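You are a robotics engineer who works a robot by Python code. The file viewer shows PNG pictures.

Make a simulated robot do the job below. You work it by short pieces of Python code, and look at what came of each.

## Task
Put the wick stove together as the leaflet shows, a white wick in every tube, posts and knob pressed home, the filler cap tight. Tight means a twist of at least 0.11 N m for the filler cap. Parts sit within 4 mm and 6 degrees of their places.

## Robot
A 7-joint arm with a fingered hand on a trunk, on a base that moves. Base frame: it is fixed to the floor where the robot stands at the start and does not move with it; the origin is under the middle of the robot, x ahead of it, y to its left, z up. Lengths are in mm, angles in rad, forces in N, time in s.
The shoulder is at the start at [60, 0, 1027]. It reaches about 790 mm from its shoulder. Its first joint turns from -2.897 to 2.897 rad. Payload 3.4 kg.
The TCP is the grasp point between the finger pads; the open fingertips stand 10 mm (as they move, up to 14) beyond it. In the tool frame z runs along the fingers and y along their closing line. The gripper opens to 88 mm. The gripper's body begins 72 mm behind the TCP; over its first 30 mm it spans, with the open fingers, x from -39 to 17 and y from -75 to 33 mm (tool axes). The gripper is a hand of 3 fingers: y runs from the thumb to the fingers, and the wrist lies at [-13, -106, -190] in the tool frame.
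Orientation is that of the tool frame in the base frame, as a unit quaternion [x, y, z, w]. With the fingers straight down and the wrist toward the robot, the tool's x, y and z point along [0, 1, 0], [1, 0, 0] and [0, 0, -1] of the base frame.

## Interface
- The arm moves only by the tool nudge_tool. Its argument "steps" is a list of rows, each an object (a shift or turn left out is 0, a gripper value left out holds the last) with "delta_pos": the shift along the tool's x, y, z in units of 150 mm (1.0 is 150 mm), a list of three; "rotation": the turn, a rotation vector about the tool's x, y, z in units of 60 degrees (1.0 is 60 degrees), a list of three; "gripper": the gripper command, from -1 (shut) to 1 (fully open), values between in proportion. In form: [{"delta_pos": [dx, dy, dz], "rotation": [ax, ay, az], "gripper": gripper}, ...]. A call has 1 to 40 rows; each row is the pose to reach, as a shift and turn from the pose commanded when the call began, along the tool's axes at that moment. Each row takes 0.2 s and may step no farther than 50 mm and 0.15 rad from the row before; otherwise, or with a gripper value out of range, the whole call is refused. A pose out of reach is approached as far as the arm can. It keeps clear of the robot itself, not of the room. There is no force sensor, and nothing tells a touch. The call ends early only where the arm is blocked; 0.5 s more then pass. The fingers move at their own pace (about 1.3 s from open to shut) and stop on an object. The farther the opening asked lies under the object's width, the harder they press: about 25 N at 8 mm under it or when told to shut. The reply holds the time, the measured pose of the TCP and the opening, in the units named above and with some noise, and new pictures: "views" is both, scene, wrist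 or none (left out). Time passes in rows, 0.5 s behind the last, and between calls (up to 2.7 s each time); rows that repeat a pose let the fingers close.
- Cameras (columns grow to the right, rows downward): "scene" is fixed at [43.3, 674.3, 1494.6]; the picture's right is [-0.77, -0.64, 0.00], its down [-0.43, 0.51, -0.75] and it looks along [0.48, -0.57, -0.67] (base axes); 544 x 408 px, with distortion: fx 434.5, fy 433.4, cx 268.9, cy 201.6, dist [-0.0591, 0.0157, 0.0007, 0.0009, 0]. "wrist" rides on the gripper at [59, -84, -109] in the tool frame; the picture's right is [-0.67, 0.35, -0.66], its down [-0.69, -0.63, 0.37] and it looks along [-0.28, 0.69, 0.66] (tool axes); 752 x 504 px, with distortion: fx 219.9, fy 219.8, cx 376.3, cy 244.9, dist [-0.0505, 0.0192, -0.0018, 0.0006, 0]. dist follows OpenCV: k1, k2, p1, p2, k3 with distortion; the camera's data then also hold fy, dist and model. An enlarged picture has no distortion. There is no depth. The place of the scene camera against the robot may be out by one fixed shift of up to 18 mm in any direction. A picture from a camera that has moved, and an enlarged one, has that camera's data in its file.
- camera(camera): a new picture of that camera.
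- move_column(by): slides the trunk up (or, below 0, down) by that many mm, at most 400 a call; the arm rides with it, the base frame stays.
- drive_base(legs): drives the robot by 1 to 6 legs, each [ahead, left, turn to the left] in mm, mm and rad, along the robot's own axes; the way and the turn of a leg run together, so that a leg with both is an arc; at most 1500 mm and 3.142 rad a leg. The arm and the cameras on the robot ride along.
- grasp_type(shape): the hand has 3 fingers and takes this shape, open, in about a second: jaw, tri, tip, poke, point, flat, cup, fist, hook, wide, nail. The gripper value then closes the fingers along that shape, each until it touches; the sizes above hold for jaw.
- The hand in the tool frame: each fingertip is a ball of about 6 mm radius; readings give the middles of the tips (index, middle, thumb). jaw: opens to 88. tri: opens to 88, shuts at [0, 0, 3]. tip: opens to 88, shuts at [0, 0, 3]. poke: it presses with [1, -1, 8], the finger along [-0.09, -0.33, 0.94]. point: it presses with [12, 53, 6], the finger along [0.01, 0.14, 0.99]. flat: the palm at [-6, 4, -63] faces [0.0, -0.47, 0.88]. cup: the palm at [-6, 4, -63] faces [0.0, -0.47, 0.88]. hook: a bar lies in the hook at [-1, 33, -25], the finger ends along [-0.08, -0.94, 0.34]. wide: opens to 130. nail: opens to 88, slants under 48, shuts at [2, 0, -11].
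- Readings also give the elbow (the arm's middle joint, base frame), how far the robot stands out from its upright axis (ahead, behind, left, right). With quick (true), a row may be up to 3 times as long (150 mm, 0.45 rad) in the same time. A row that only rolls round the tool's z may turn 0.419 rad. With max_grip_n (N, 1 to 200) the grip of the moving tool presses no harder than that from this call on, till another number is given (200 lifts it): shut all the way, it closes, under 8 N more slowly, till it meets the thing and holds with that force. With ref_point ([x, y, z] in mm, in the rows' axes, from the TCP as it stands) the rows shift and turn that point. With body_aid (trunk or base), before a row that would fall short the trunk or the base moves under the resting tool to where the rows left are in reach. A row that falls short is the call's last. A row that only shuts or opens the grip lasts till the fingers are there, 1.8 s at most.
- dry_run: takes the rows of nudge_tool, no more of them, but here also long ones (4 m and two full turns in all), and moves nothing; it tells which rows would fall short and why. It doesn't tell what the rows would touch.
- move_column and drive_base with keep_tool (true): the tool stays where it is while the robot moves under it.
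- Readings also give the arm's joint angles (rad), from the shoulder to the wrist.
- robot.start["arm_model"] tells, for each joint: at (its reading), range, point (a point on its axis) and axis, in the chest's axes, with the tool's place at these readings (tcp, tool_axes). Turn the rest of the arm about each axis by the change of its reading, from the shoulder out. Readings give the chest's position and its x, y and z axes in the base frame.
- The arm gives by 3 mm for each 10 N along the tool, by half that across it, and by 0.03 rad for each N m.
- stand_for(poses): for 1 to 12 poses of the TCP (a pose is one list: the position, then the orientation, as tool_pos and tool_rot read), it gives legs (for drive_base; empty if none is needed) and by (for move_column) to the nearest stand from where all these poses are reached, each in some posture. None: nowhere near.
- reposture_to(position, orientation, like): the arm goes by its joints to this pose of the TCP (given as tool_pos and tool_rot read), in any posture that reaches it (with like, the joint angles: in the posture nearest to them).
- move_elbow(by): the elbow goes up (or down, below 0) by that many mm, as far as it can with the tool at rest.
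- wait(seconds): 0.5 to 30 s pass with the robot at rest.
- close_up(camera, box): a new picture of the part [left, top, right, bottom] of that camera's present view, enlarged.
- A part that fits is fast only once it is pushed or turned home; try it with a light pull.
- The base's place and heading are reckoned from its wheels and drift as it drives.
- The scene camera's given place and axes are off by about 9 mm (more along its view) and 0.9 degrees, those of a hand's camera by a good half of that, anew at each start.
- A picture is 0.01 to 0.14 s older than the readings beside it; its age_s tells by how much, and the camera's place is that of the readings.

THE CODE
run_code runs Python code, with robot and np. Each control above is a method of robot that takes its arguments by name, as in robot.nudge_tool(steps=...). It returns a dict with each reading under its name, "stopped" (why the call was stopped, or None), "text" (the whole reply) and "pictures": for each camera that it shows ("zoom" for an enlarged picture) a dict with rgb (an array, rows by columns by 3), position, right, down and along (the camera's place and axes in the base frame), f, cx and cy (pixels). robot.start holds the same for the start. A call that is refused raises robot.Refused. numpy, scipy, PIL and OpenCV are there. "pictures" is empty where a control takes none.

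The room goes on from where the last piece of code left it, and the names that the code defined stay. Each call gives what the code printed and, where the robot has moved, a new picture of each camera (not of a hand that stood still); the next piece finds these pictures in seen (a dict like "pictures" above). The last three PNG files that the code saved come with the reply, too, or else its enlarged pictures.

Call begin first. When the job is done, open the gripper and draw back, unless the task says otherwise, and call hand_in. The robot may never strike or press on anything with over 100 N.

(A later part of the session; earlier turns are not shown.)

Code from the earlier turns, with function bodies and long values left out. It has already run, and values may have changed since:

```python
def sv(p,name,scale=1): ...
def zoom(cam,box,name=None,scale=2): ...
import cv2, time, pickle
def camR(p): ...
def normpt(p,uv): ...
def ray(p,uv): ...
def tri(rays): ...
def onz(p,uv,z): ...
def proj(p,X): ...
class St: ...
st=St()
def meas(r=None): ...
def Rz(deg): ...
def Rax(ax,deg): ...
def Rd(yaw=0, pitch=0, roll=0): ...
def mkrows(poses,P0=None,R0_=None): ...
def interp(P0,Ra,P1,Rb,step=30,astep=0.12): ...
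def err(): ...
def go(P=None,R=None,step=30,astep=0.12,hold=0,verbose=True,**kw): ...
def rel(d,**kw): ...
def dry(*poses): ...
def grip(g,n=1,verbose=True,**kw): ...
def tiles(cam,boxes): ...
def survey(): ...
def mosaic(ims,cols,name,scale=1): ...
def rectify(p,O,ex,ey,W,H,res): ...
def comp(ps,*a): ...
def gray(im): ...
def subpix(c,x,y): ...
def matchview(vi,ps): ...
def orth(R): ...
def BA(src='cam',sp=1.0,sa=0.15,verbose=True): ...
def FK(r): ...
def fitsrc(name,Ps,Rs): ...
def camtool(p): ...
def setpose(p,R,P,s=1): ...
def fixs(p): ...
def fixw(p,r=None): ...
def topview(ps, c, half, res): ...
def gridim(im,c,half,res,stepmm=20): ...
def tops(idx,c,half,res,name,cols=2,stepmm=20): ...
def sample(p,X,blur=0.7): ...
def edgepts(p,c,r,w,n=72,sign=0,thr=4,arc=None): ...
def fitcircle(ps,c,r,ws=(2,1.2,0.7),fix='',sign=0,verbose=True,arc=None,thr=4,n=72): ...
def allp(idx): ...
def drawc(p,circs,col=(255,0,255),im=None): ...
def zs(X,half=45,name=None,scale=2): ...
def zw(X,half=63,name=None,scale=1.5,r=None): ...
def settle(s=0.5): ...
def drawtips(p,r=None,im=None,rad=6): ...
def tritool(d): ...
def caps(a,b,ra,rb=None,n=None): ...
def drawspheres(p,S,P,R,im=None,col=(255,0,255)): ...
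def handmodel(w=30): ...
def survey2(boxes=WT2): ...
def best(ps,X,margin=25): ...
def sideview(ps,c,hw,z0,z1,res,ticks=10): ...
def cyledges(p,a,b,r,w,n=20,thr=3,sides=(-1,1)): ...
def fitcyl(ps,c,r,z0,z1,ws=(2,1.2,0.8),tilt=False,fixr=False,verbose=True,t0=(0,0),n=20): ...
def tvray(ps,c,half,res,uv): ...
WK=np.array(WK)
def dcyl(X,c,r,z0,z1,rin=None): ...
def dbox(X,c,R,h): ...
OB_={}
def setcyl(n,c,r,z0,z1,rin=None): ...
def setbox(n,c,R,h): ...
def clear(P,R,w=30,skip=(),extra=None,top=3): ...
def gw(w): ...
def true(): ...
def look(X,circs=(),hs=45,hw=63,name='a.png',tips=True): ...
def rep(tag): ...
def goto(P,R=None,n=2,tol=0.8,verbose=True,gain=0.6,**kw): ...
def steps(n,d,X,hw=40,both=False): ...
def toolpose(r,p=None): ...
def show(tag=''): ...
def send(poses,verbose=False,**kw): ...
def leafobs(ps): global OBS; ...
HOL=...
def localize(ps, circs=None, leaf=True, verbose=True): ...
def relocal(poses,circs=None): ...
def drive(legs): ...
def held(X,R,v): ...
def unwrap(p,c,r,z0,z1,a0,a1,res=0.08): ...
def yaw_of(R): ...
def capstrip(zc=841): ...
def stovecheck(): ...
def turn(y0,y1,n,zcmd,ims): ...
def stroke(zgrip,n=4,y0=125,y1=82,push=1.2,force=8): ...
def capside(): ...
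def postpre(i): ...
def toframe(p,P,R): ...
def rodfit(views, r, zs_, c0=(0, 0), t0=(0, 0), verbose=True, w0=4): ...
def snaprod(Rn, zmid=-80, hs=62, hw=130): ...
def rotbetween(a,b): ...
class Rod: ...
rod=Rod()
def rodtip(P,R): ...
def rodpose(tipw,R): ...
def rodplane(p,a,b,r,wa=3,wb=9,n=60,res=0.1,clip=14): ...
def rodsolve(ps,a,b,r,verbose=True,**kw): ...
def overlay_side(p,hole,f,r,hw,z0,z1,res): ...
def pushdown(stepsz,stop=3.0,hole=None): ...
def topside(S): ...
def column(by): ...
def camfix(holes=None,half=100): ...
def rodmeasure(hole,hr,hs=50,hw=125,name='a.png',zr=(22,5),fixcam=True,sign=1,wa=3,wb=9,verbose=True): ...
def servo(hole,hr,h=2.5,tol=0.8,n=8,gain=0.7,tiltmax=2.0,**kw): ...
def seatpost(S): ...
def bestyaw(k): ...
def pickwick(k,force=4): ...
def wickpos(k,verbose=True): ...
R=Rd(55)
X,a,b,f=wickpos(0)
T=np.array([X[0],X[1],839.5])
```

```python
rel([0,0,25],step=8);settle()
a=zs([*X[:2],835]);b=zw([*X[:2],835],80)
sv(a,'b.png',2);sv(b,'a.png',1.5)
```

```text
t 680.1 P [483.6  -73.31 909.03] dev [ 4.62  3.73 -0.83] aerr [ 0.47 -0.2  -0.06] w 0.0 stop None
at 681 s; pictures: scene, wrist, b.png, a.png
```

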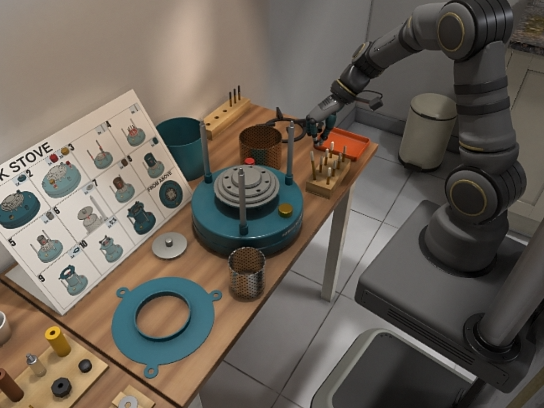

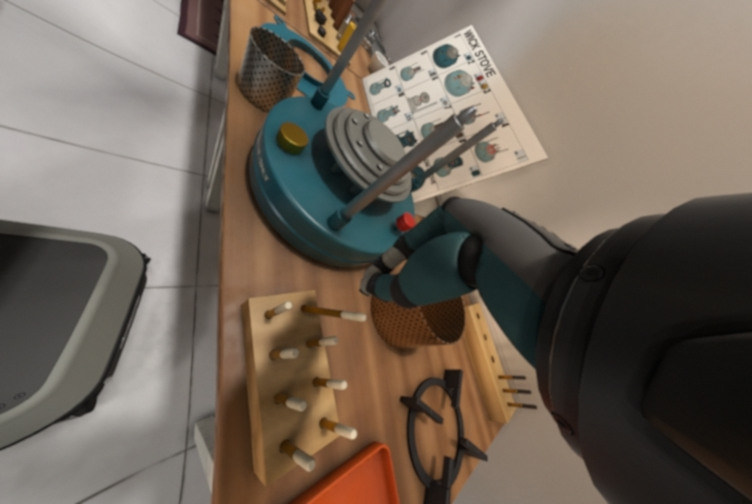

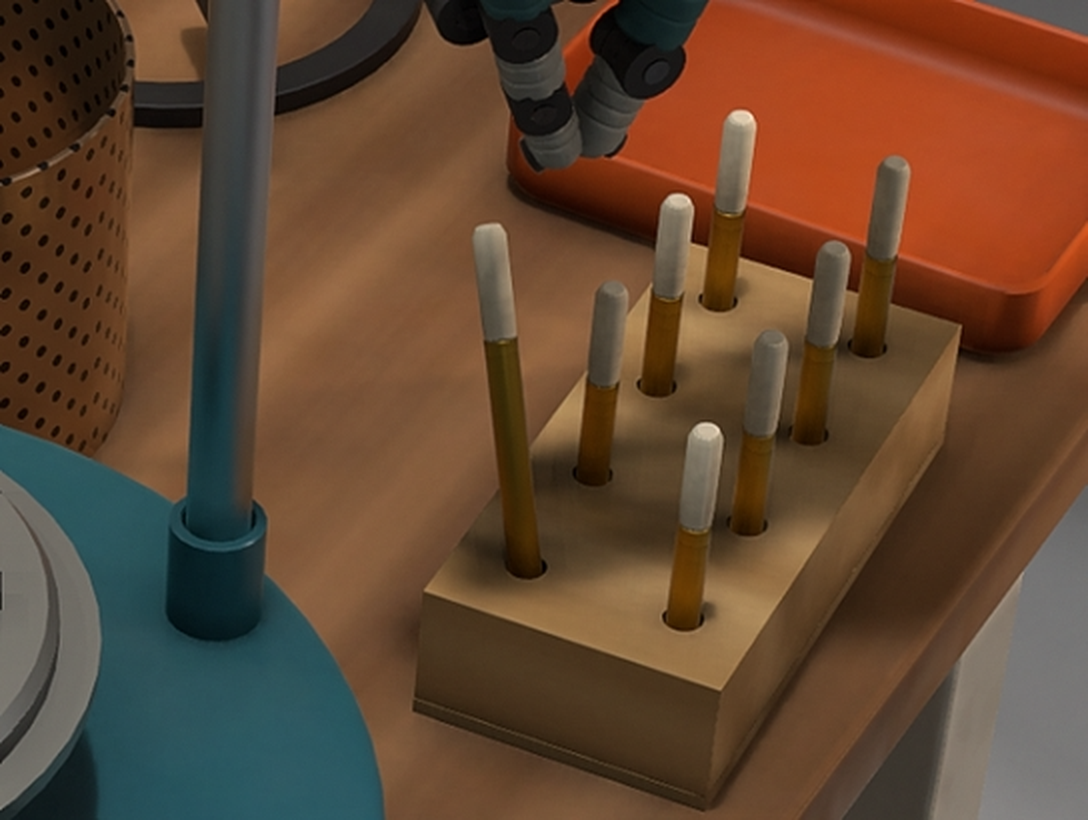

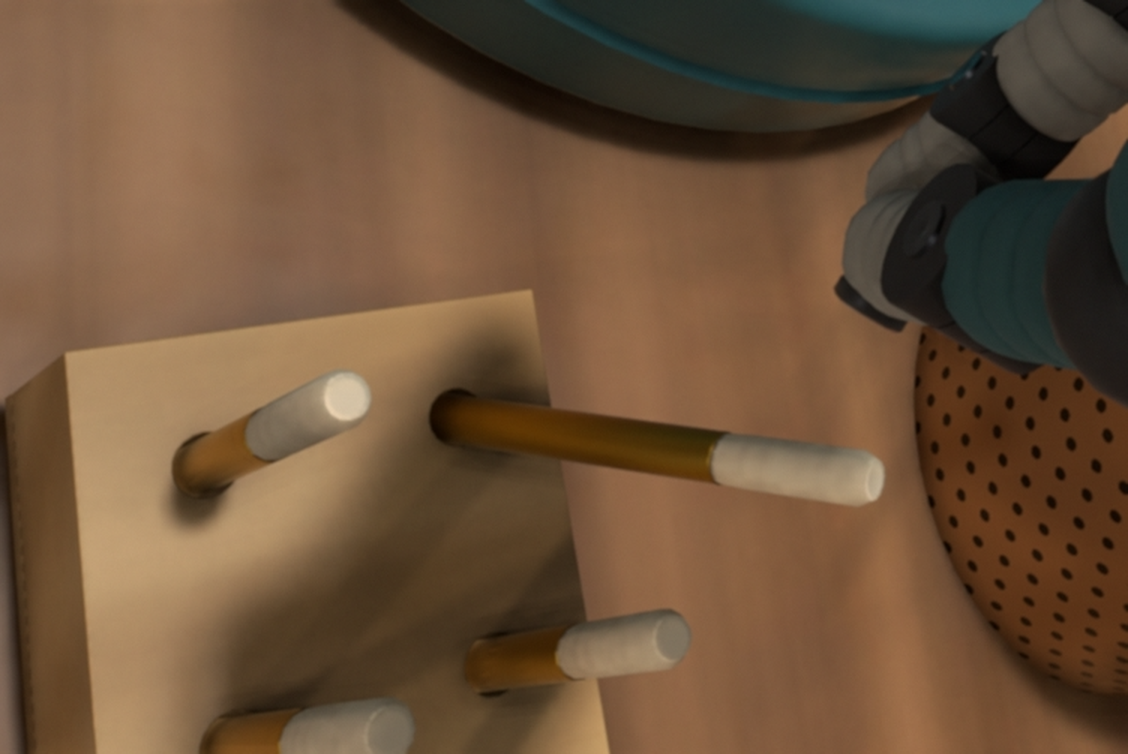

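```python
top_=tri([ray(a,(490/2,228/2)),ray(b,(875/1.5,479/1.5))]);mid_=tri([ray(a,(500/2,336/2)),ray(b,(722/1.5,458/1.5))]);print(top_,mid_)
f,d=rodsolve([a,b],top_[0],np.array([*WK[0][:2],795])+(top_[0]-np.array([*WK[0][:2],795]))*0.1,3.5,wa=2.5,wb=2.5)
print(f(795),f(850),d,np.degrees(np.arccos(d[2])),np.degrees(np.arctan2(d[1],d[0])),np.linalg.norm(top_[0]-f(795)))
ly=np.degrees(np.arctan2(d[1],d[0]));LF=f;LD=d
print(dry(([500,-80,920],Rd(ly)),([500,-80,858],Rd(ly)),([470,-74,858],Rd(ly))))
print(clear([495,-78,858],Rd(ly),40,skip=('w0',)),clear([460,-70,858],Rd(ly),40,skip=('w0',)))
```

```text
(array([511.67, -91.62, 859.39]), [0.77, 0.77]) (array([502.67, -85.73, 838.37]), [0.15, 0.15])
  planes [[3.45, 0.1, 1.1, 3.5], [3.58, 0.1, 1.0, 3.4]] angle 49.0
[483.64 -73.22 795.  ] [507.63 -88.85 850.  ] [ 0.39 -0.25  0.89] 27.504271531654496 -33.085717850226715 72.59511533797486
every row is in reach
fingertips at the last pose, as now bent (base frame): [[477.0, -70.0, 853.0], [466.0, -74.0, 903.0], [469.0, -68.0, 855.0]]
[(18.1, 'w1'), (21.2, 'P2'), (23.2, 'w4')] [(13.8, 'w1'), (19.2, 'w4'), (27.1, 'w5')]
at 681 s; pictures: scene, wrist
```

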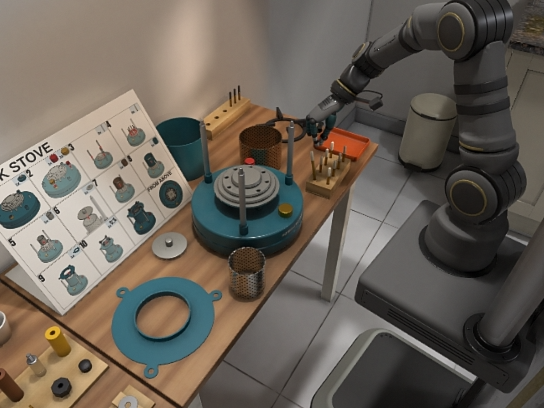

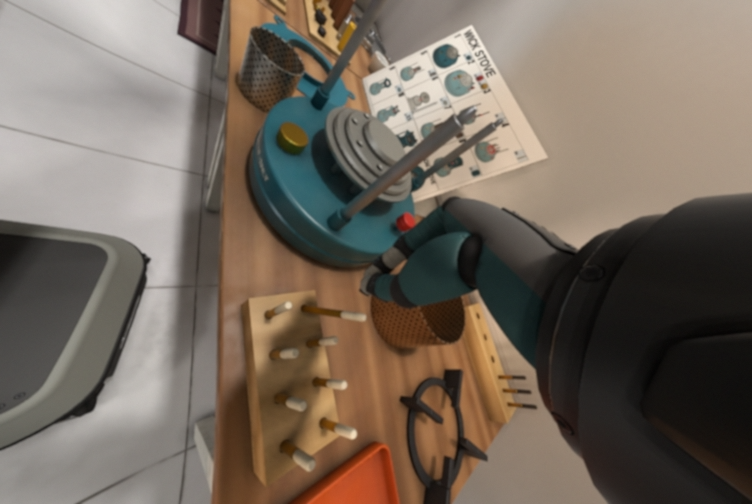

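```python
rel([0,-20,110],verbose=False)
st.r=robot.grasp_type(shape='tri');st.g=1;grip(gw(40),verbose=False)
u=np.array([LD[0],LD[1],0]);u/=np.linalg.norm(u);H0_=LF(795);Rl=Rd(ly)
T0=H0_+u*22;T0[2]=851
print([clear(T0+[0,0,dz],Rl,40,skip=('w0',),top=1) for dz in (0,30,60,100,170)],[clear(T0-u*s,Rl,40,skip=('w0',),top=1) for s in (10,20,30,42)])
go(T0+[0,-10,170]-st.off,Rl,verbose=False)
goto(T0+[0,0,30],step=20);goto(T0,step=6);settle();print(st.r['fingertips'])
a,b=look(LF(845),[],hw=80)
```

```text
[[(13.5, 'P2')], [(13.5, 'P2')], [(24.5, 'P2')], [(56.5, 'P2')], [(77.4, 'P2')]] [[(14.3, 'w1')], [(10.7, 'w1')], [(11.2, 'w1')], [(14.8, 'w1')]]
at [502.54 -85.36 881.2 ] miss [ 0.47 -0.13  0.2 ] off [3.36 3.07 0.4 ] aerr [ 0.29 -0.37 -0.09] w 39.4
at [501.43 -84.83 850.82] miss [-0.64  0.4  -0.18] off [3.04 3.27 0.31] aerr [ 0.28 -0.36 -0.01] w 39.4
[[7.3, 26.6, 4.2], [-6.5, 26.0, 2.6], [-0.1, -26.8, 3.5]]
at 694 s; pictures: scene, wrist, a.png
```

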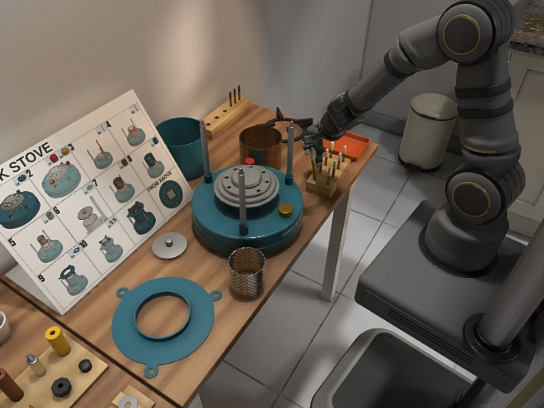

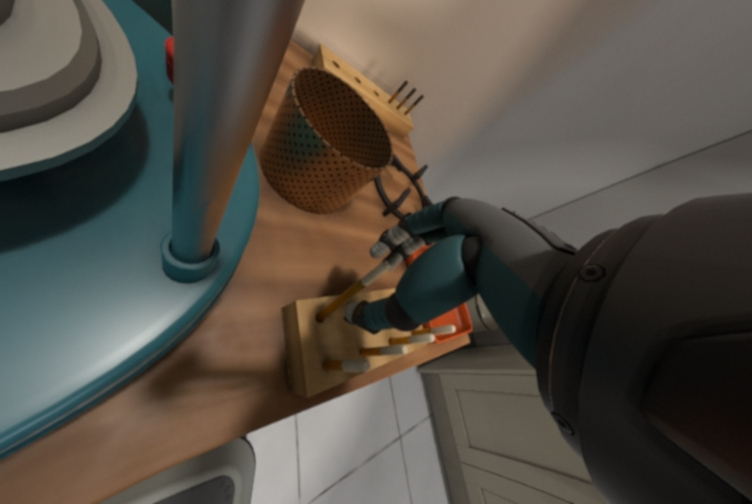

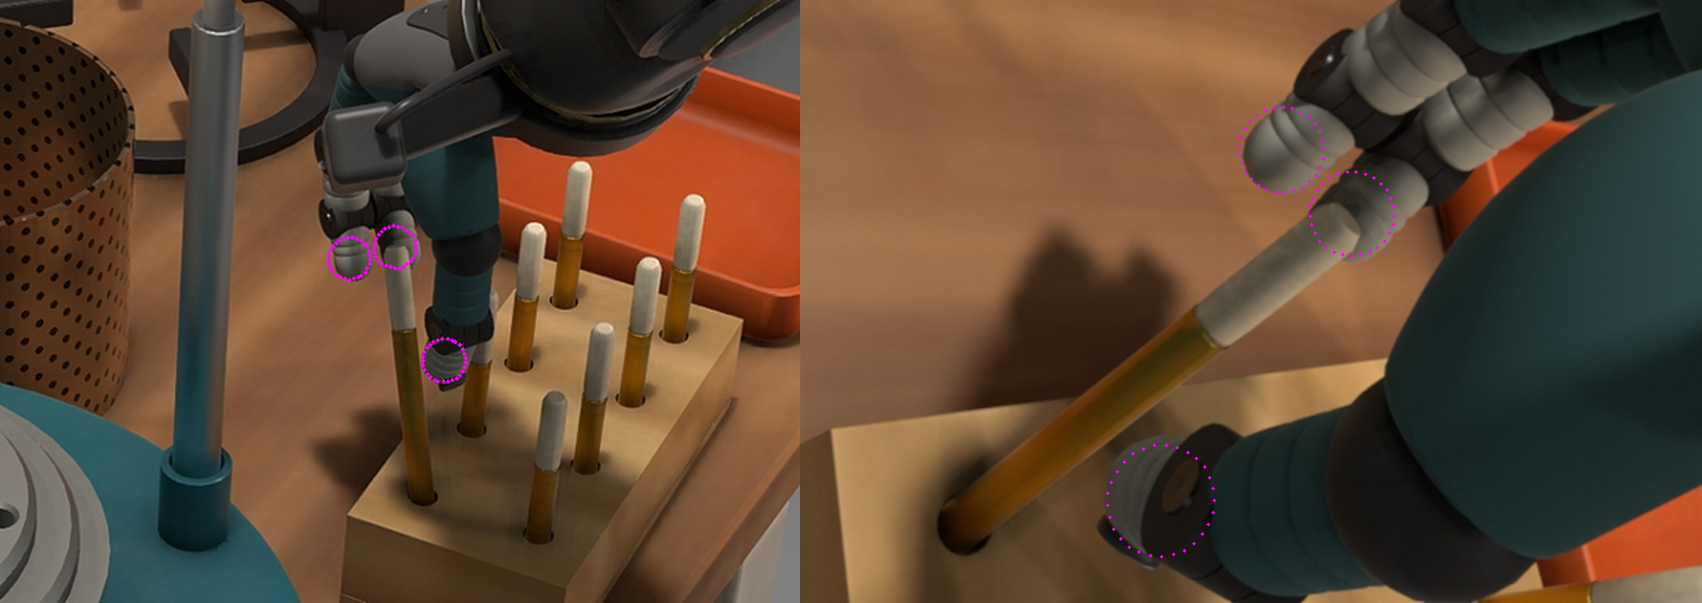

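```python
ims=[]
for s in (18,6,6,6):
    rel(-u*s,step=3,verbose=False);settle()
    ims.append(zs([*H0_[:2],830]));ims.append(zw([*H0_[:2],830],80))
mosaic([cv2.resize(i['rgb'],None,fx=400/i['rgb'].shape[0],fy=400/i['rgb'].shape[0]) for i in ims],2,'a.png')
```

```text
at 700 s; pictures: scene, wrist, a.png
```

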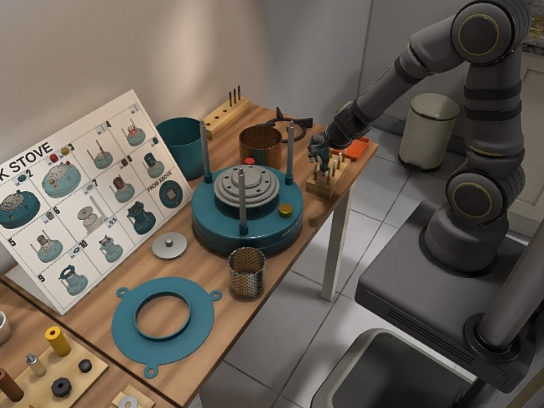

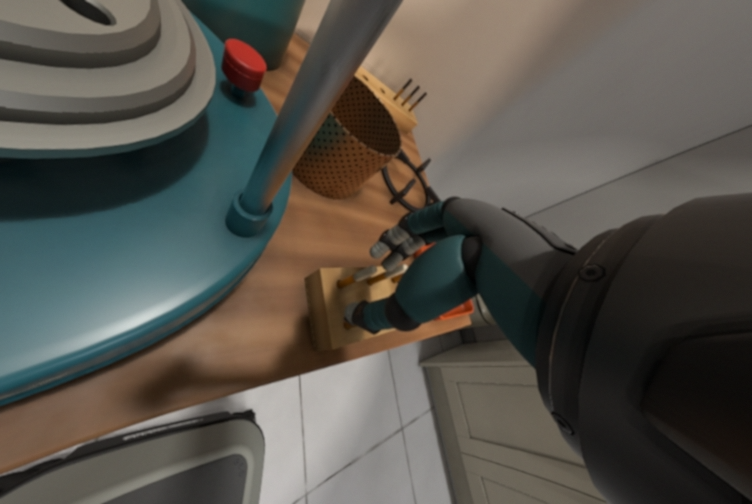

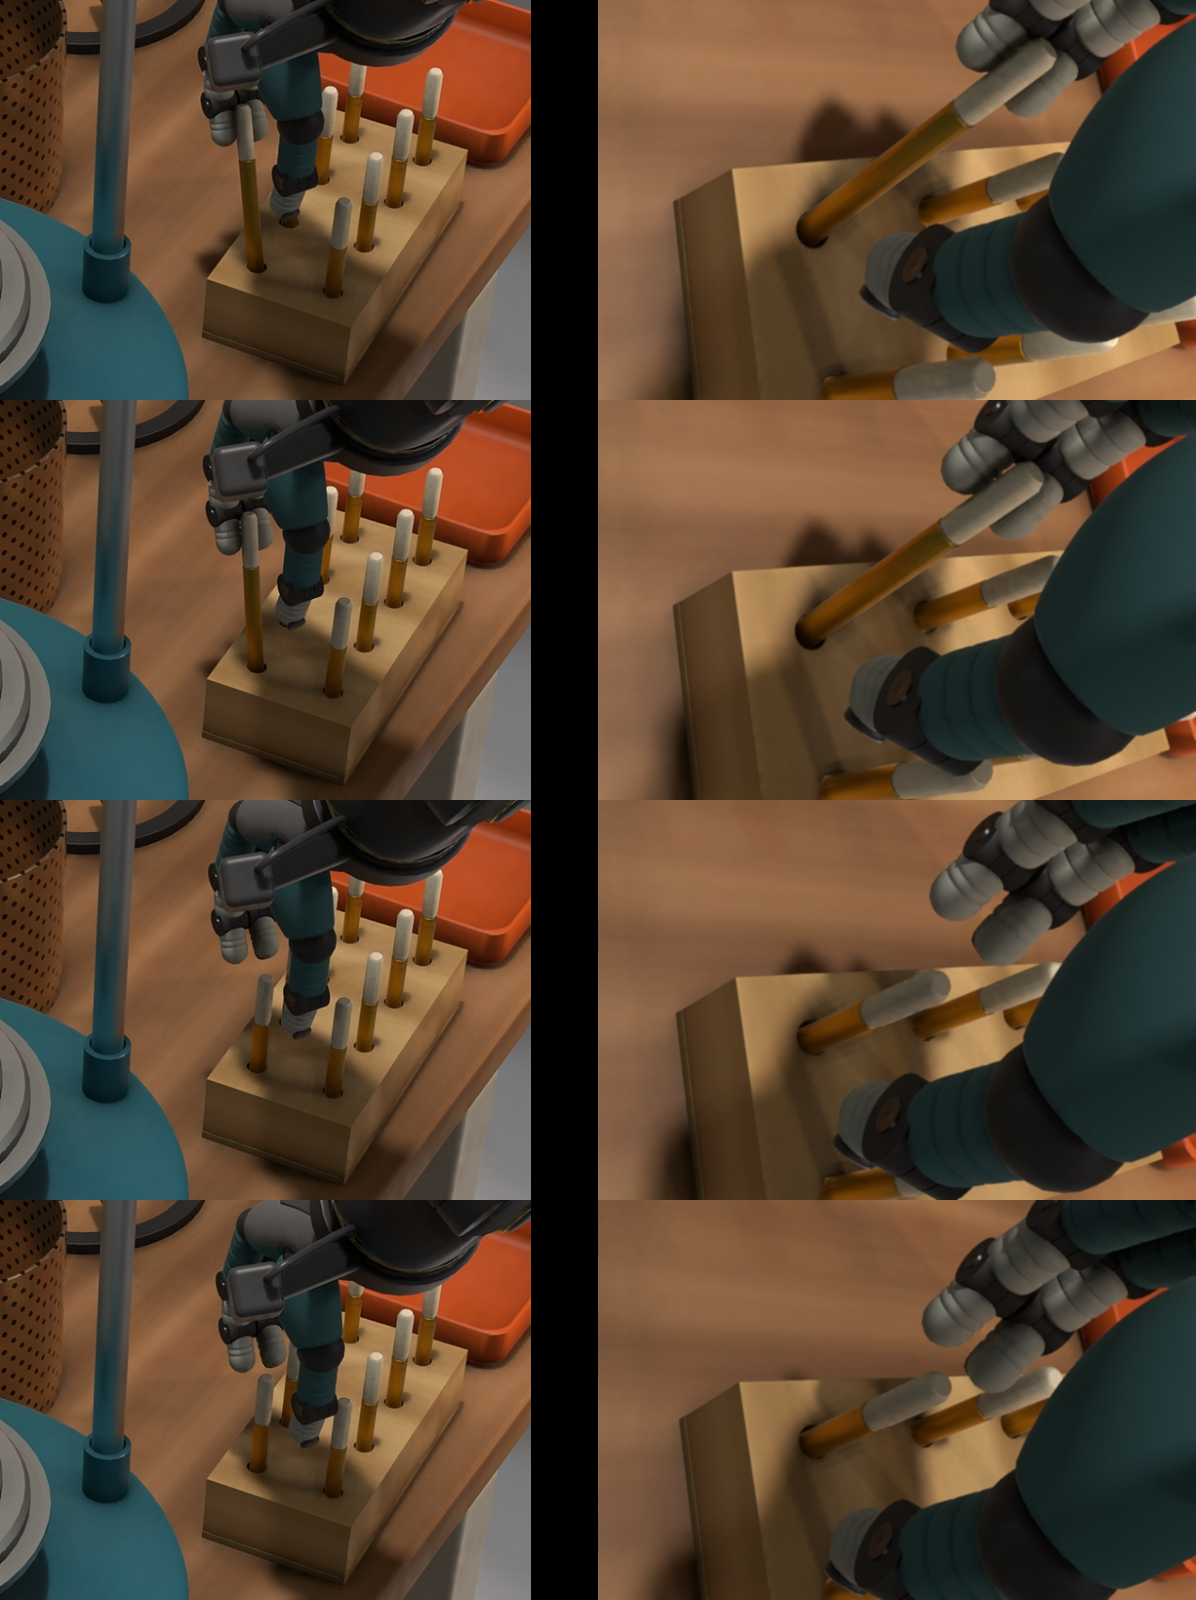

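```python
rel([0,0,40],step=10,verbose=False);go([480,-110,1030],verbose=False)
go([485,-90,1030],Rd(55),verbose=False);go([485,-80,900],verbose=False)
for w in (4,2,1,0.2):
    grip(gw(14),verbose=False);grip(gw(w),verbose=False,max_grip_n=200);settle();print('tri',w,st.r['width'],st.r['fingertips'])
    settle(1.5);print('   ',st.r['width'],st.r['fingertips'])
a,b=look(st.P+st.off,[])
```

```text
tri 4 5.9 [[7.3, 8.2, 3.6], [-7.5, 7.0, 2.9], [-1.0, -7.5, 2.1]]
    5.9 [[7.3, 8.2, 3.6], [-7.5, 7.0, 2.9], [-1.0, -7.5, 2.1]]
tri 2 1.0 [[6.9, 6.2, 2.9], [-7.2, 7.2, 3.4], [0.0, -7.8, 3.0]]
    1.0 [[6.9, 6.2, 2.9], [-7.2, 7.2, 3.4], [0.0, -7.8, 3.0]]
tri 1 0.1 [[4.0, 1.2, 3.1], [-5.8, 2.7, 2.6], [-0.8, 2.0, 0.8]]
    0.1 [[8.2, -1.4, 1.6], [-8.6, -4.9, -1.2], [0.1, 6.1, -2.0]]
tri 0.2 0.2 [[6.7, -0.4, 2.6], [-7.7, 1.5, 1.8], [-1.0, 1.0, 1.1]]
    0.2 [[7.2, 0.5, 2.3], [-7.7, 1.5, 1.8], [-0.9, 1.8, -0.1]]
at 726 s; pictures: scene, wrist, a.png
```

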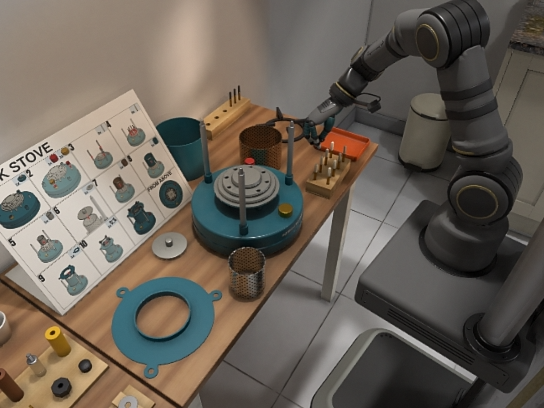

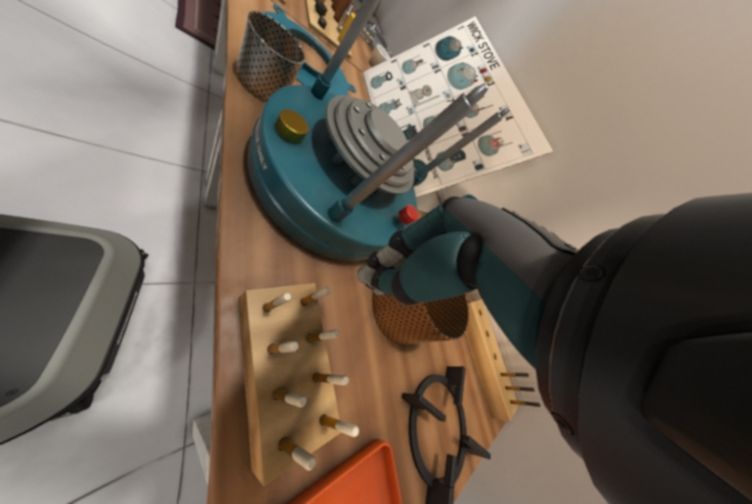

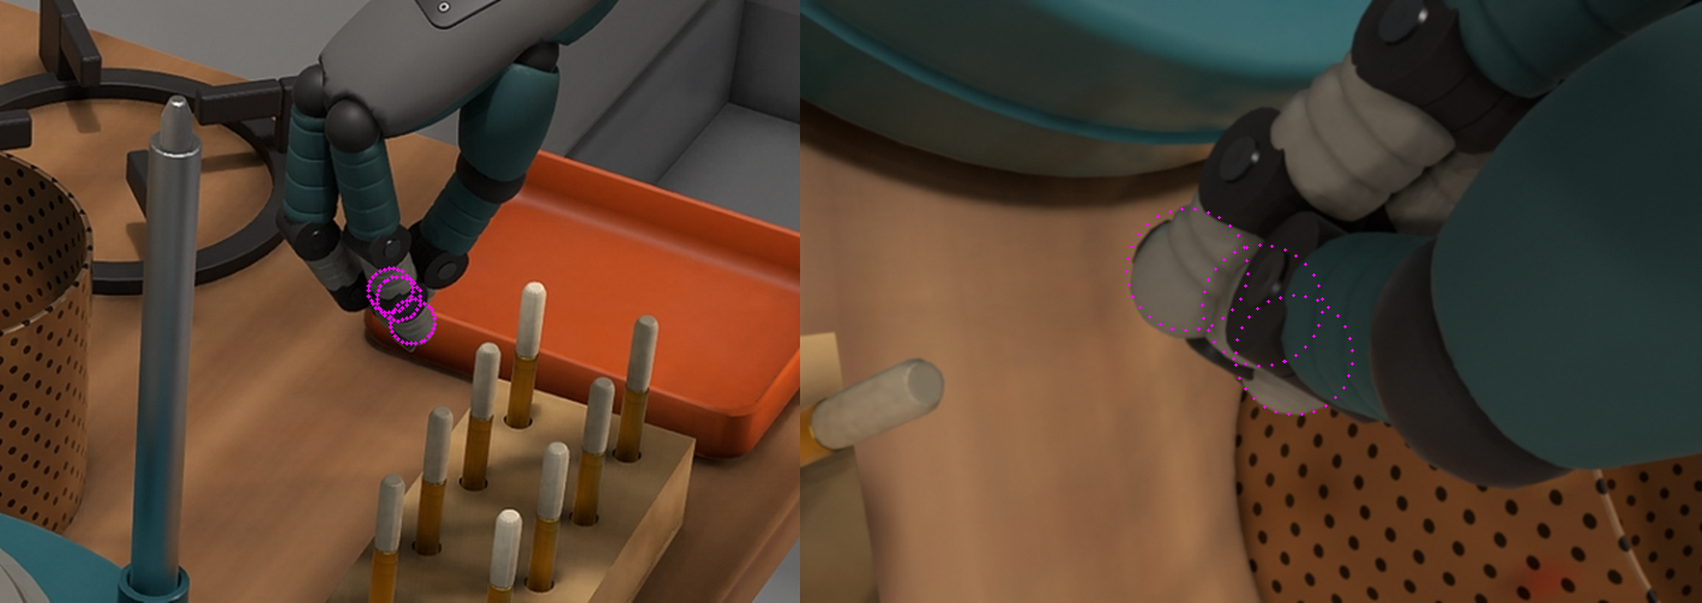

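```python
grip(gw(18),verbose=False)
R=Rd(55);goto(np.array([*WK[0][:2],865]),R,step=15)
X,a,b,f=wickpos(0)
T=np.array([X[0],X[1],838.5])-R@np.array([0,1.2,0])
goto(T,step=6,tol=0.6)
grip(gw(1.9),max_grip_n=2,verbose=False);settle();print(st.r['fingertips'],st.r['width'])
def two(X,hs=30,hw=50):
    return [cv2.resize(i['rgb'],None,fx=400/i['rgb'].shape[0],fy=400/i['rgb'].shape[0]) for i in (zs(X,hs),zw(X,hw))]
ims=two([*X[:2],830])
rel([0,0,12],step=4);print(st.r['fingertips']);ims+=two([*X[:2],835])
settle(8);print(st.r['fingertips']);ims+=two([*X[:2],835])
mosaic(ims,2,'a.png')
```

```text
at [483.34 -73.98 865.39] miss [0.43 0.29 0.39] off [3.13 3.01 0.18] aerr [ 0.14 -0.33 -0.19] w 18.4
  planes [[3.24, 0.3, 0.5, 3.4], [3.42, 1.9, 2.0, 3.5]] angle 81.0
wick 0 [-0.7   1.77] [-0.2  -0.24]
at [480.6  -73.75 838.28] miss [-0.92 -0.27 -0.22] off [3.28 3.12 0.4 ] aerr [ 0.17 -0.26 -0.29] w 18.4
[[7.2, 4.9, 2.2], [-7.7, 7.4, 3.1], [-0.6, -7.4, 1.3]] 3.7
 t 733.7 P [480.12 -74.73 849.6 ] dev [ 2.93  2.26 -0.05] aerr [ 0.18 -0.29 -0.24] w 3.0 stop None
[[7.2, 4.9, 2.2], [-7.7, 7.4, 3.1], [-0.2, -7.7, 2.1]]
[[7.2, 4.9, 2.2], [-7.7, 7.4, 3.1], [-0.2, -7.7, 2.1]]
at 742 s; pictures: scene, wrist, a.png
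```

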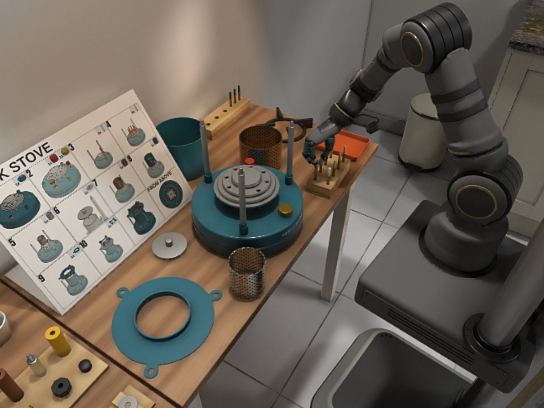

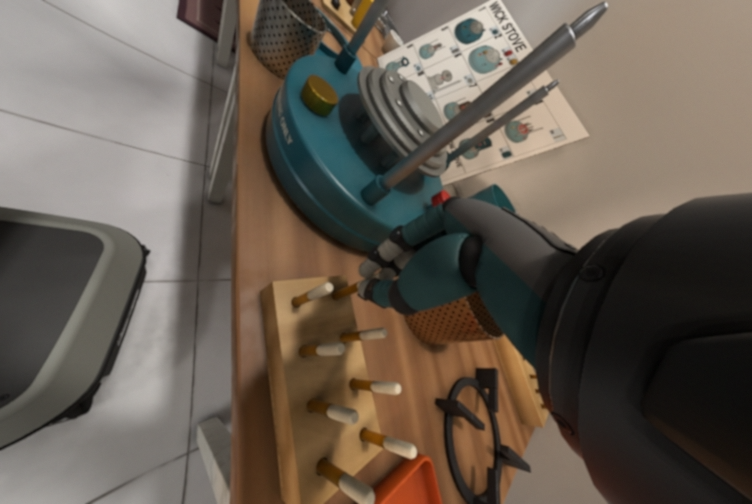

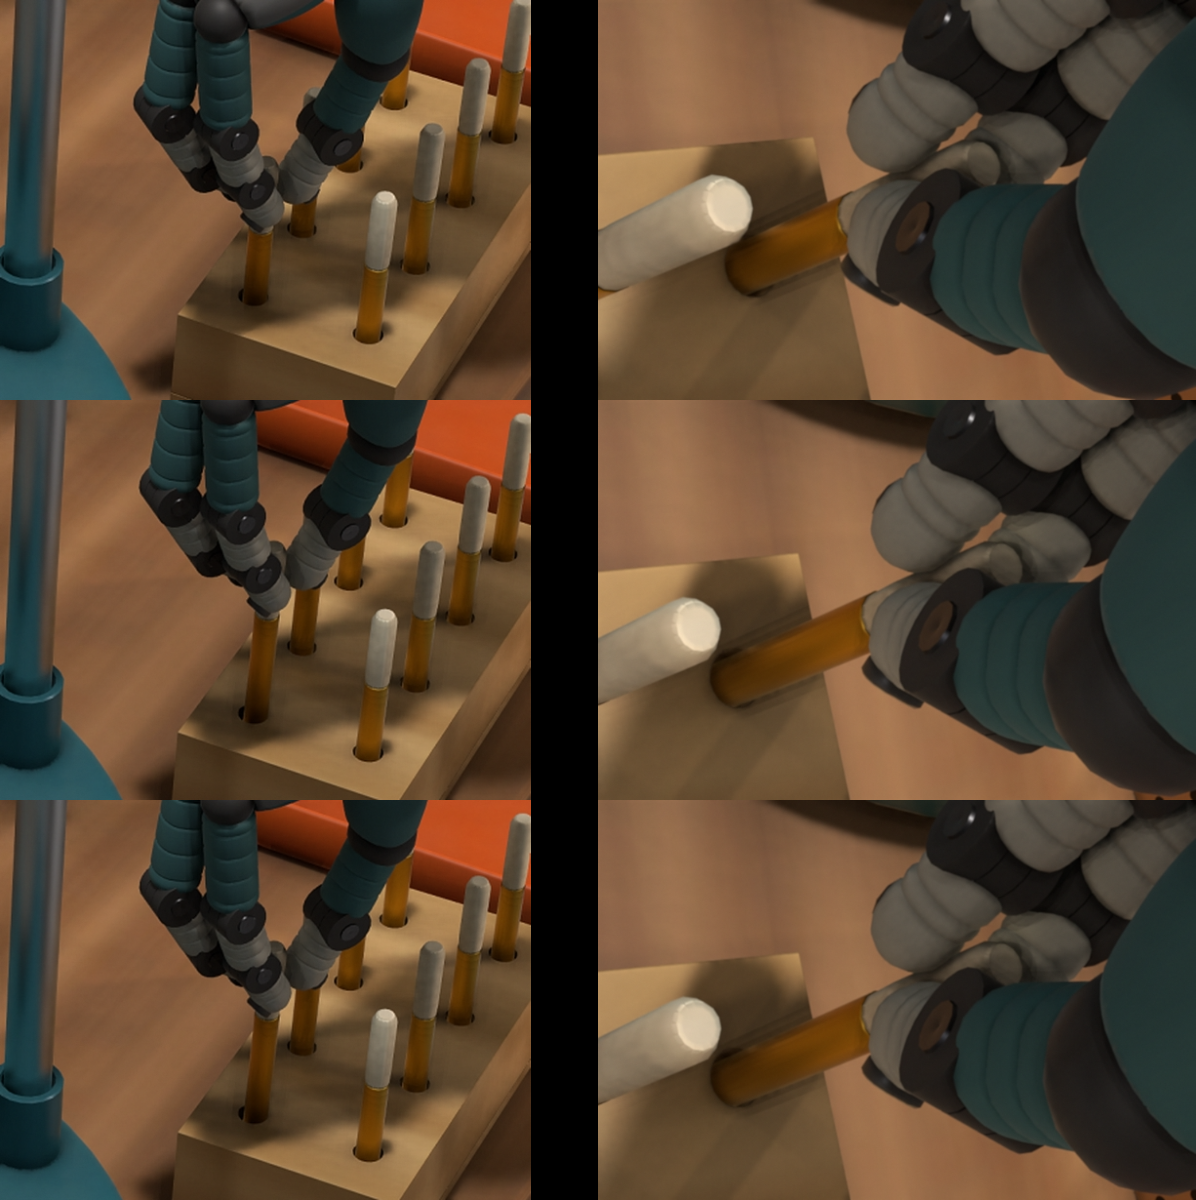

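```python
rel([0,0,32],step=5);settle()
rod.r=3.5;rod.p=np.array([-1.,1.2,0]);rod.d=np.array([0,0,1.]);rod.L=73.
P,R=true();tw=rodtip(P,R)
e,d=rodmeasure(tw,5,hs=45,hw=80,fixcam=False,zr=(14,3),wa=3,wb=9,name=None);i1=rod.ims
settle(4)
e,d=rodmeasure(tw,5,hs=45,hw=80,fixcam=False,zr=(14,3),wa=3,wb=9,name=None)
mosaic(i1+rod.ims,4,'a.png');print(tw,st.r['fingertips'])
```

```text
t 743.6 P [480.55 -73.73 881.63] dev [ 3.37  3.26 -0.03] aerr [ 0.18 -0.28 -0.26] w 2.7 stop None
  planes [[3.46, 0.2, -1.4, 3.5], [3.37, 0.0, -0.7, 3.4]] angle 80.0
camshift [0. 0.] tip-hole [-1.43 -1.13  0.17] tilt [0.88 1.06] in hand [-1.17  1.78  0.  ] [ 0.23 -1.68]
  planes [[3.44, 0.2, 1.3, 3.5], [3.17, 0.1, -0.7, 3.4]] angle 82.0
camshift [0. 0.] tip-hole [ 0.21 -1.2   0.14] tilt [-0.59  1.32] in hand [-0.85  1.84  0.  ] [-1.13 -1.04]
[482.51 -73.2  808.57] [[7.1, 4.4, 2.2], [-7.7, 7.4, 3.1], [-0.2, -7.7, 2.1]]
at 748 s; pictures: scene, wrist, a.png
```

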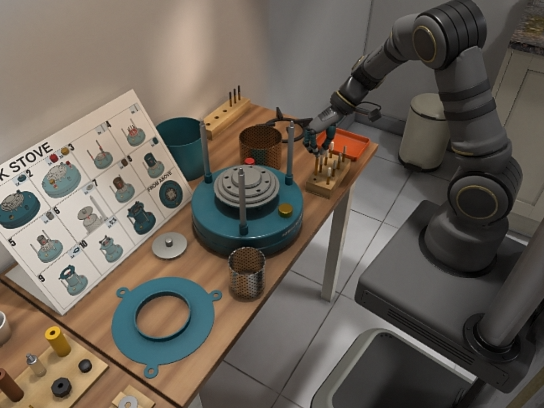

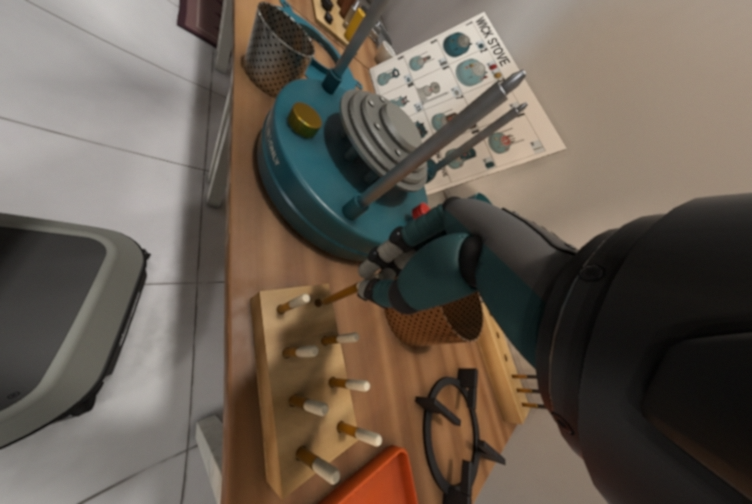

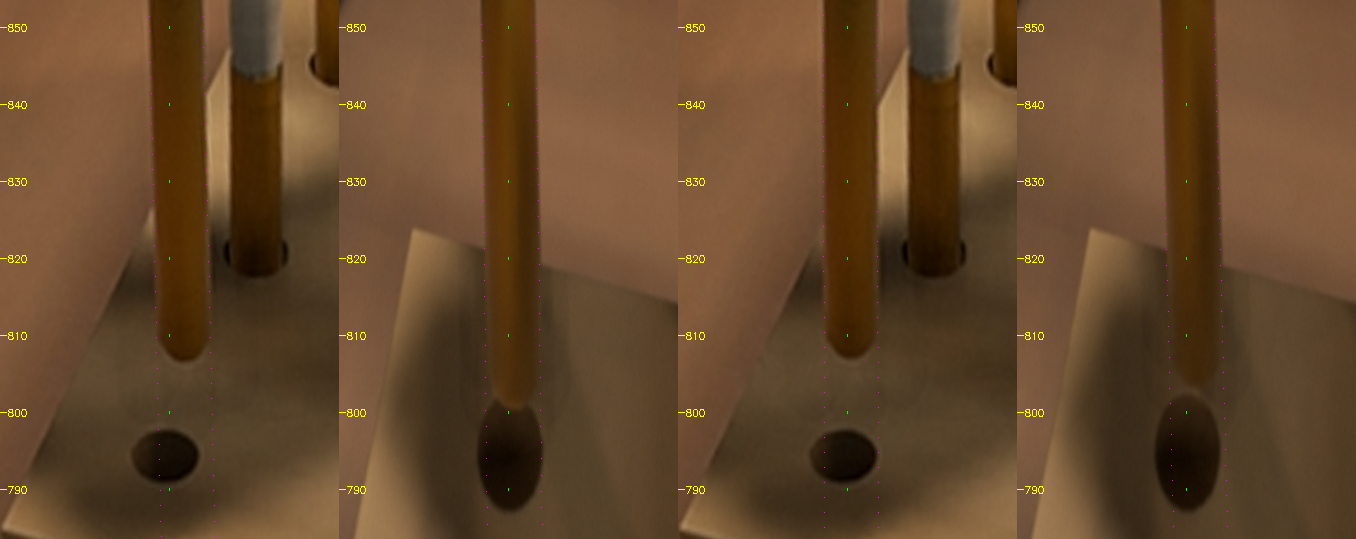

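```python
del OB_['w0']
YAW={0:55,1:58,2:108,3:-5,4:12,5:30,6:45,7:55}
WKW=dict(hs=45,hw=80,zr=(14,3),wa=2.5,wb=6)
def carry(k):
    H=HOL[k][:3].copy()
    Pn,Rn=rodpose(H+[0,0,10],Rd(YAW[k]))
    t=dry((st.P*[1,1,0]+[0,0,1092],st.R),([Pn[0],Pn[1],1092],Rn),(Pn-[0,0,60],Rn));assert t.startswith('every'),t
    P1=np.array([st.P[0],st.P[1]-5,1092]);P2=np.array([Pn[0],Pn[1],1092])-st.off;P3=Pn+[0,0,25]-st.off
    send(interp(st.P,st.R,P1,st.R,28)+interp(P1,st.R,P2,Rn,28,0.12)+interp(P2,Rn,P3,Rn,22))
    goto(Pn,Rn,step=12,n=1,verbose=False);print('elbow',st.r['elbow'],'tips',st.r['fingertips'])
    return H
H=carry(0)
ok=servo(H,5.17,h=3,tol=1.0,tiltmax=2.5,**WKW);i1=rod.ims;print(ok)
if ok:
    z0=true()[0][2]-st.P[2]
    rel([0,0,-11],step=4,verbose=False);print('dev z',true()[0][2]-st.P[2]-z0)
    rodmeasure(H,5.17,name=None,**dict(WKW,zr=(14,14)))
mosaic(i1+rod.ims,4,'a.png')
```

```text
elbow [230.7, 50.1, 1250.8] tips [[8.5, 5.1, 4.4], [-7.8, 6.1, 4.5], [0.3, -8.2, 3.5]]
camshift [-0.96  0.29] tip-hole [-4.32 -1.07 10.35] tilt [1.96 0.53] in hand [-0.03  1.52  0.01] [ 0.33 -2.8 ]
camshift [-0.94 -0.5 ] tip-hole [-1.05  0.16  3.21] tilt [ 0.34 -0.01] in hand [-0.06  1.56  0.01] [ 0.45 -2.99]
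camshift [-0.91 -0.43] tip-hole [-0.95  0.1   3.3 ] tilt [0.06 0.1 ] in hand [0.23 1.38 0.  ] [ 0.17 -2.93]
True
dev z 0.269380195335998
  planes [[3.52, 0.3, -0.1, 3.4], [3.18, 0.1, -0.2, 3.4]] angle 67.0
camshift [-0.57 -0.62] tip-hole [-0.65 -0.33 -7.81] tilt [0.27 0.57] in hand [0.2  1.8  0.02] [ 0.04 -3.46]
at 757 s; pictures: scene, wrist, a.png
```

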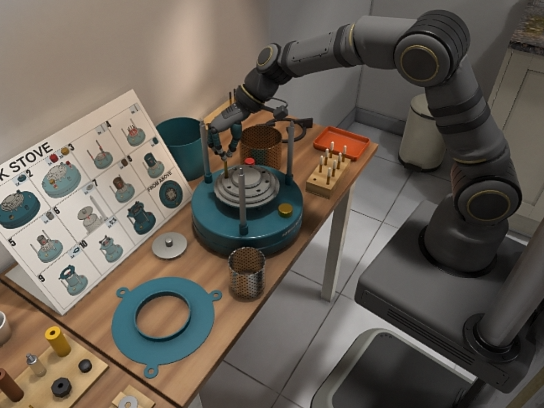

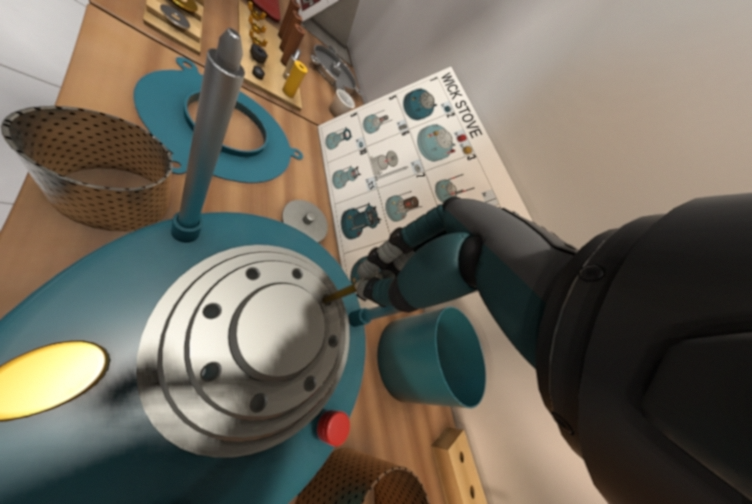

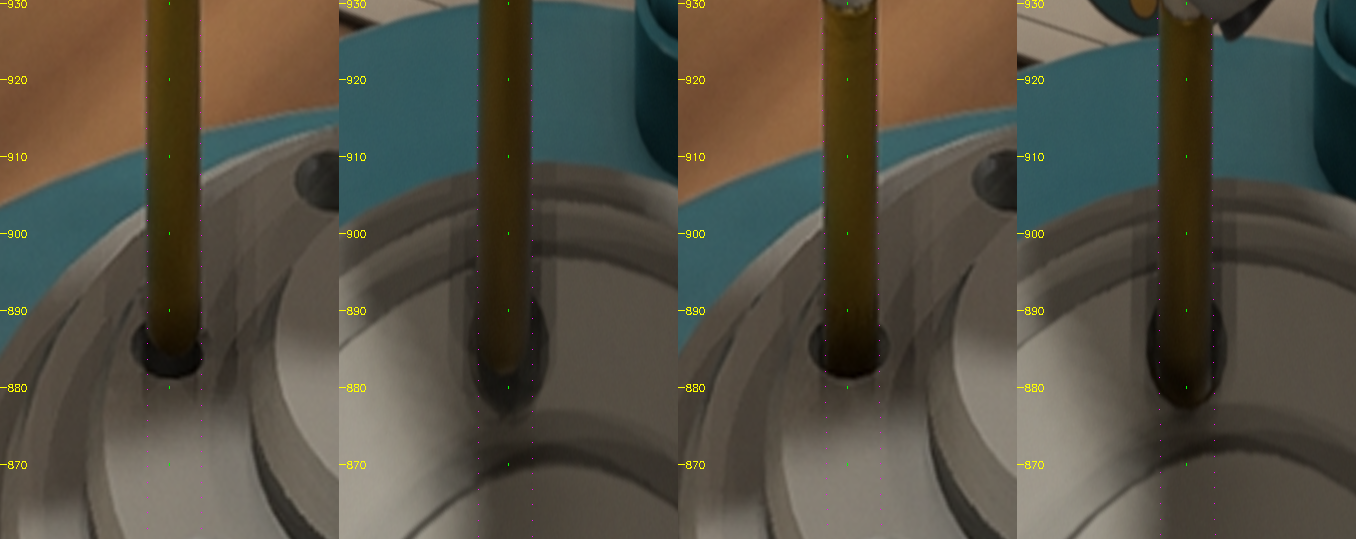

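```python
def finishwick(k):
    H=HOL[k][:3];P,R=true();P=P+rod.sh;g=P+R@rod.p
    dv=np.array([H[0]-g[0],H[1]-g[1],912-P[2]])
    rel([dv[0]*0.8,dv[1]*0.8,-6],step=5,verbose=False)
    rel([0,0,dv[2]+6],step=6,verbose=False);P,R=true();print('down',P,'dev',P-st.P-st.off,st.r['fingertips'])
    ims=[sideview(zs([*H[:2],905]),H,22,875,935,0.15)]
    grip(gw(14),verbose=False);rel([0,0,30],step=8,verbose=False)
    ims+=[sideview(p,H,22,875,935,0.15) for p in (zs([*H[:2],905]),zw([*H[:2],900]))]
    setcyl('W%d'%k,H,3.6,885,911)
    return ims
mosaic(finishwick(0),3,'a.png')
```

```text
down [582.13 141.85 911.16] dev [-0.22 -0.04  0.16] [[8.5, 5.1, 4.4], [-7.3, 4.9, 3.6], [0.3, -8.2, 3.5]]
at 762 s; pictures: scene, wrist, a.png
```

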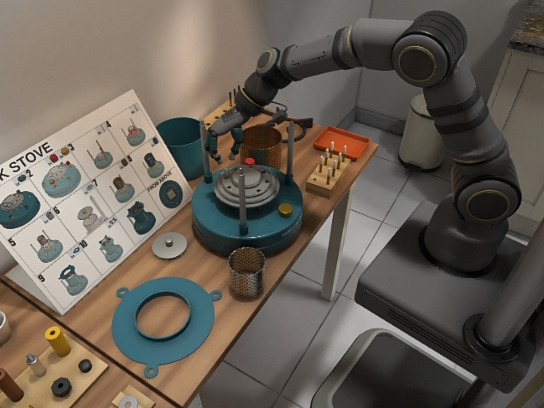

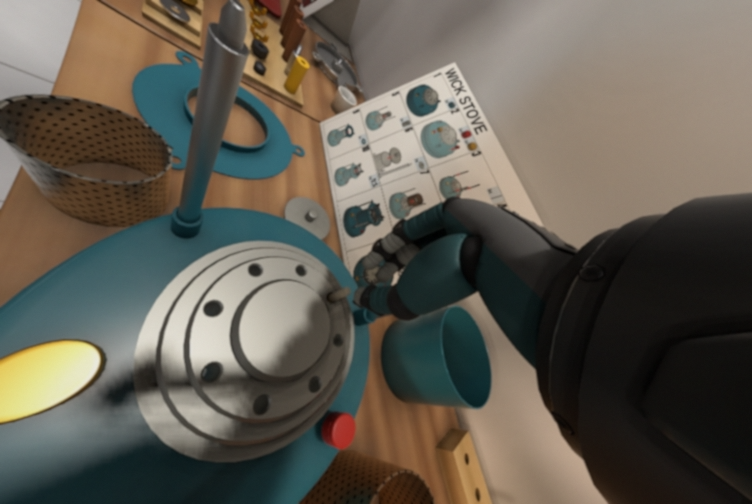

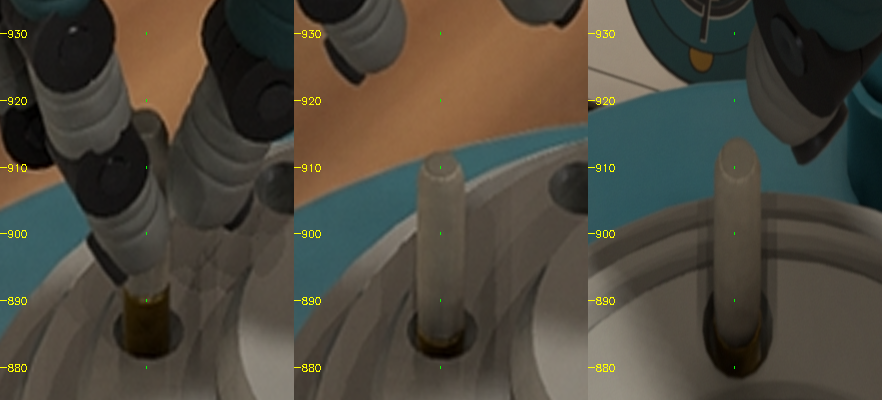

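```python
def brasstop(p,X,z0=800,z1=875):
    z=np.arange(z0,z1,0.2);Xs=np.stack([X[0]+0*z,X[1]+0*z,z],1)[None]
    v,ok=sample(p,Xs);v=v[0];m=(v[:,0]-v[:,2])/(v[:,0]+v[:,2]+1)>0.55
    bad=np.where(~m)[0];return z[bad[0]] if len(bad) else z1
def pickwick(k,force=2,w=1.9):
    c,y=bestyaw(k);R=Rd(y);T=np.array([*WK[k][:2],838.5]);print('pick',k,'yaw',y,'clear',c)
    A=np.array([T[0]+5,T[1]-10,1045]);P1=np.array([st.P[0],st.P[1],max(st.P[2],1045)])
    t=dry((P1,st.R),(A,R),(T,R));assert t.startswith('every'),t
    send([(p,r_,gw(17)) for p,r_ in interp(st.P,st.R,P1,st.R,30)+interp(P1,st.R,A,R,35,0.12)+interp(A,R,T+[0,0,45]-st.off,R,30)])
    goto(T+[0,0,24],step=14,verbose=False)
    X,a,b,f=wickpos(k);z_0=brasstop(a,X)
    T=np.array([X[0],X[1],838.5])-R@np.array([-0.3,1.3,0])
    goto(T,step=6,tol=0.6)
    grip(gw(w),max_grip_n=force,verbose=False);settle();print(st.r['fingertips'],st.r['width'])
    zg=true()[0][2]
    rel([0,0,13],step=4,verbose=False);z_1=brasstop(zs([*X[:2],830]),X);settle(2.5);a=zs([*X[:2],830]);z_2=brasstop(a,X);up=true()[0][2]-zg
    print('brass top',z_0,'->',z_1,z_2,'hand rose',up,st.r['fingertips'])
    pickwick.ims=two([*X[:2],835])
    good=(z_2-z_0)>up-3.5 and z_2>z_1-0.7
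    if not good: return False
    rel([0,0,31],step=6,verbose=False)
    rod.r=3.5;rod.p=np.array([-0.3,1.5,0]);rod.d=np.array([0,0,1.]);rod.L=zg-765.3
    P,R=true();tw=rodtip(P,R)
    e,d=rodmeasure(tw,5,hs=45,hw=80,fixcam=False,zr=(14,3),wa=3,wb=9,name=None)
    del OB_['w%d'%k]
    return True
WK[:,:2]+=np.array([-0.4,0.8])
ok=pickwick(1);print(ok);mosaic(pickwick.ims+rod.ims,2,'a.png')
```

```text
pick 1 yaw 55 clear 12.799999999999999
  planes [[3.35, 0.9, 1.4, 3.5], [3.45, 1.0, 1.3, 3.4]] angle 82.0
wick 1 [0.36 1.23] [-0.48 -0.68]
at [ 488.53 -108.88  838.79] miss [-0.02 -0.38  0.29] off [ 3.01  3.27 -0.13] aerr [ 0.54 -0.13 -0.24] w 13.7
[[7.9, 5.6, 2.3], [-7.8, 7.0, 3.0], [-0.6, -7.1, 2.8]] 1.5
brass top 818.4000000000042 -> 831.6000000000072 831.2000000000071 hand rose 13.9258230962987 [[6.7, 5.9, 3.2], [-8.4, 6.0, 3.1], [0.1, -6.8, 2.8]]
  planes [[3.48, 0.3, 1.2, 3.5], [3.24, 0.6, 1.2, 3.4]] angle 82.0
camshift [0. 0.] tip-hole [0.72 1.51 0.31] tilt [-0.71 -1.35] in hand [0.07 1.76 0.  ] [0.05 1.04]
True
at 778 s; pictures: scene, wrist, a.png
```

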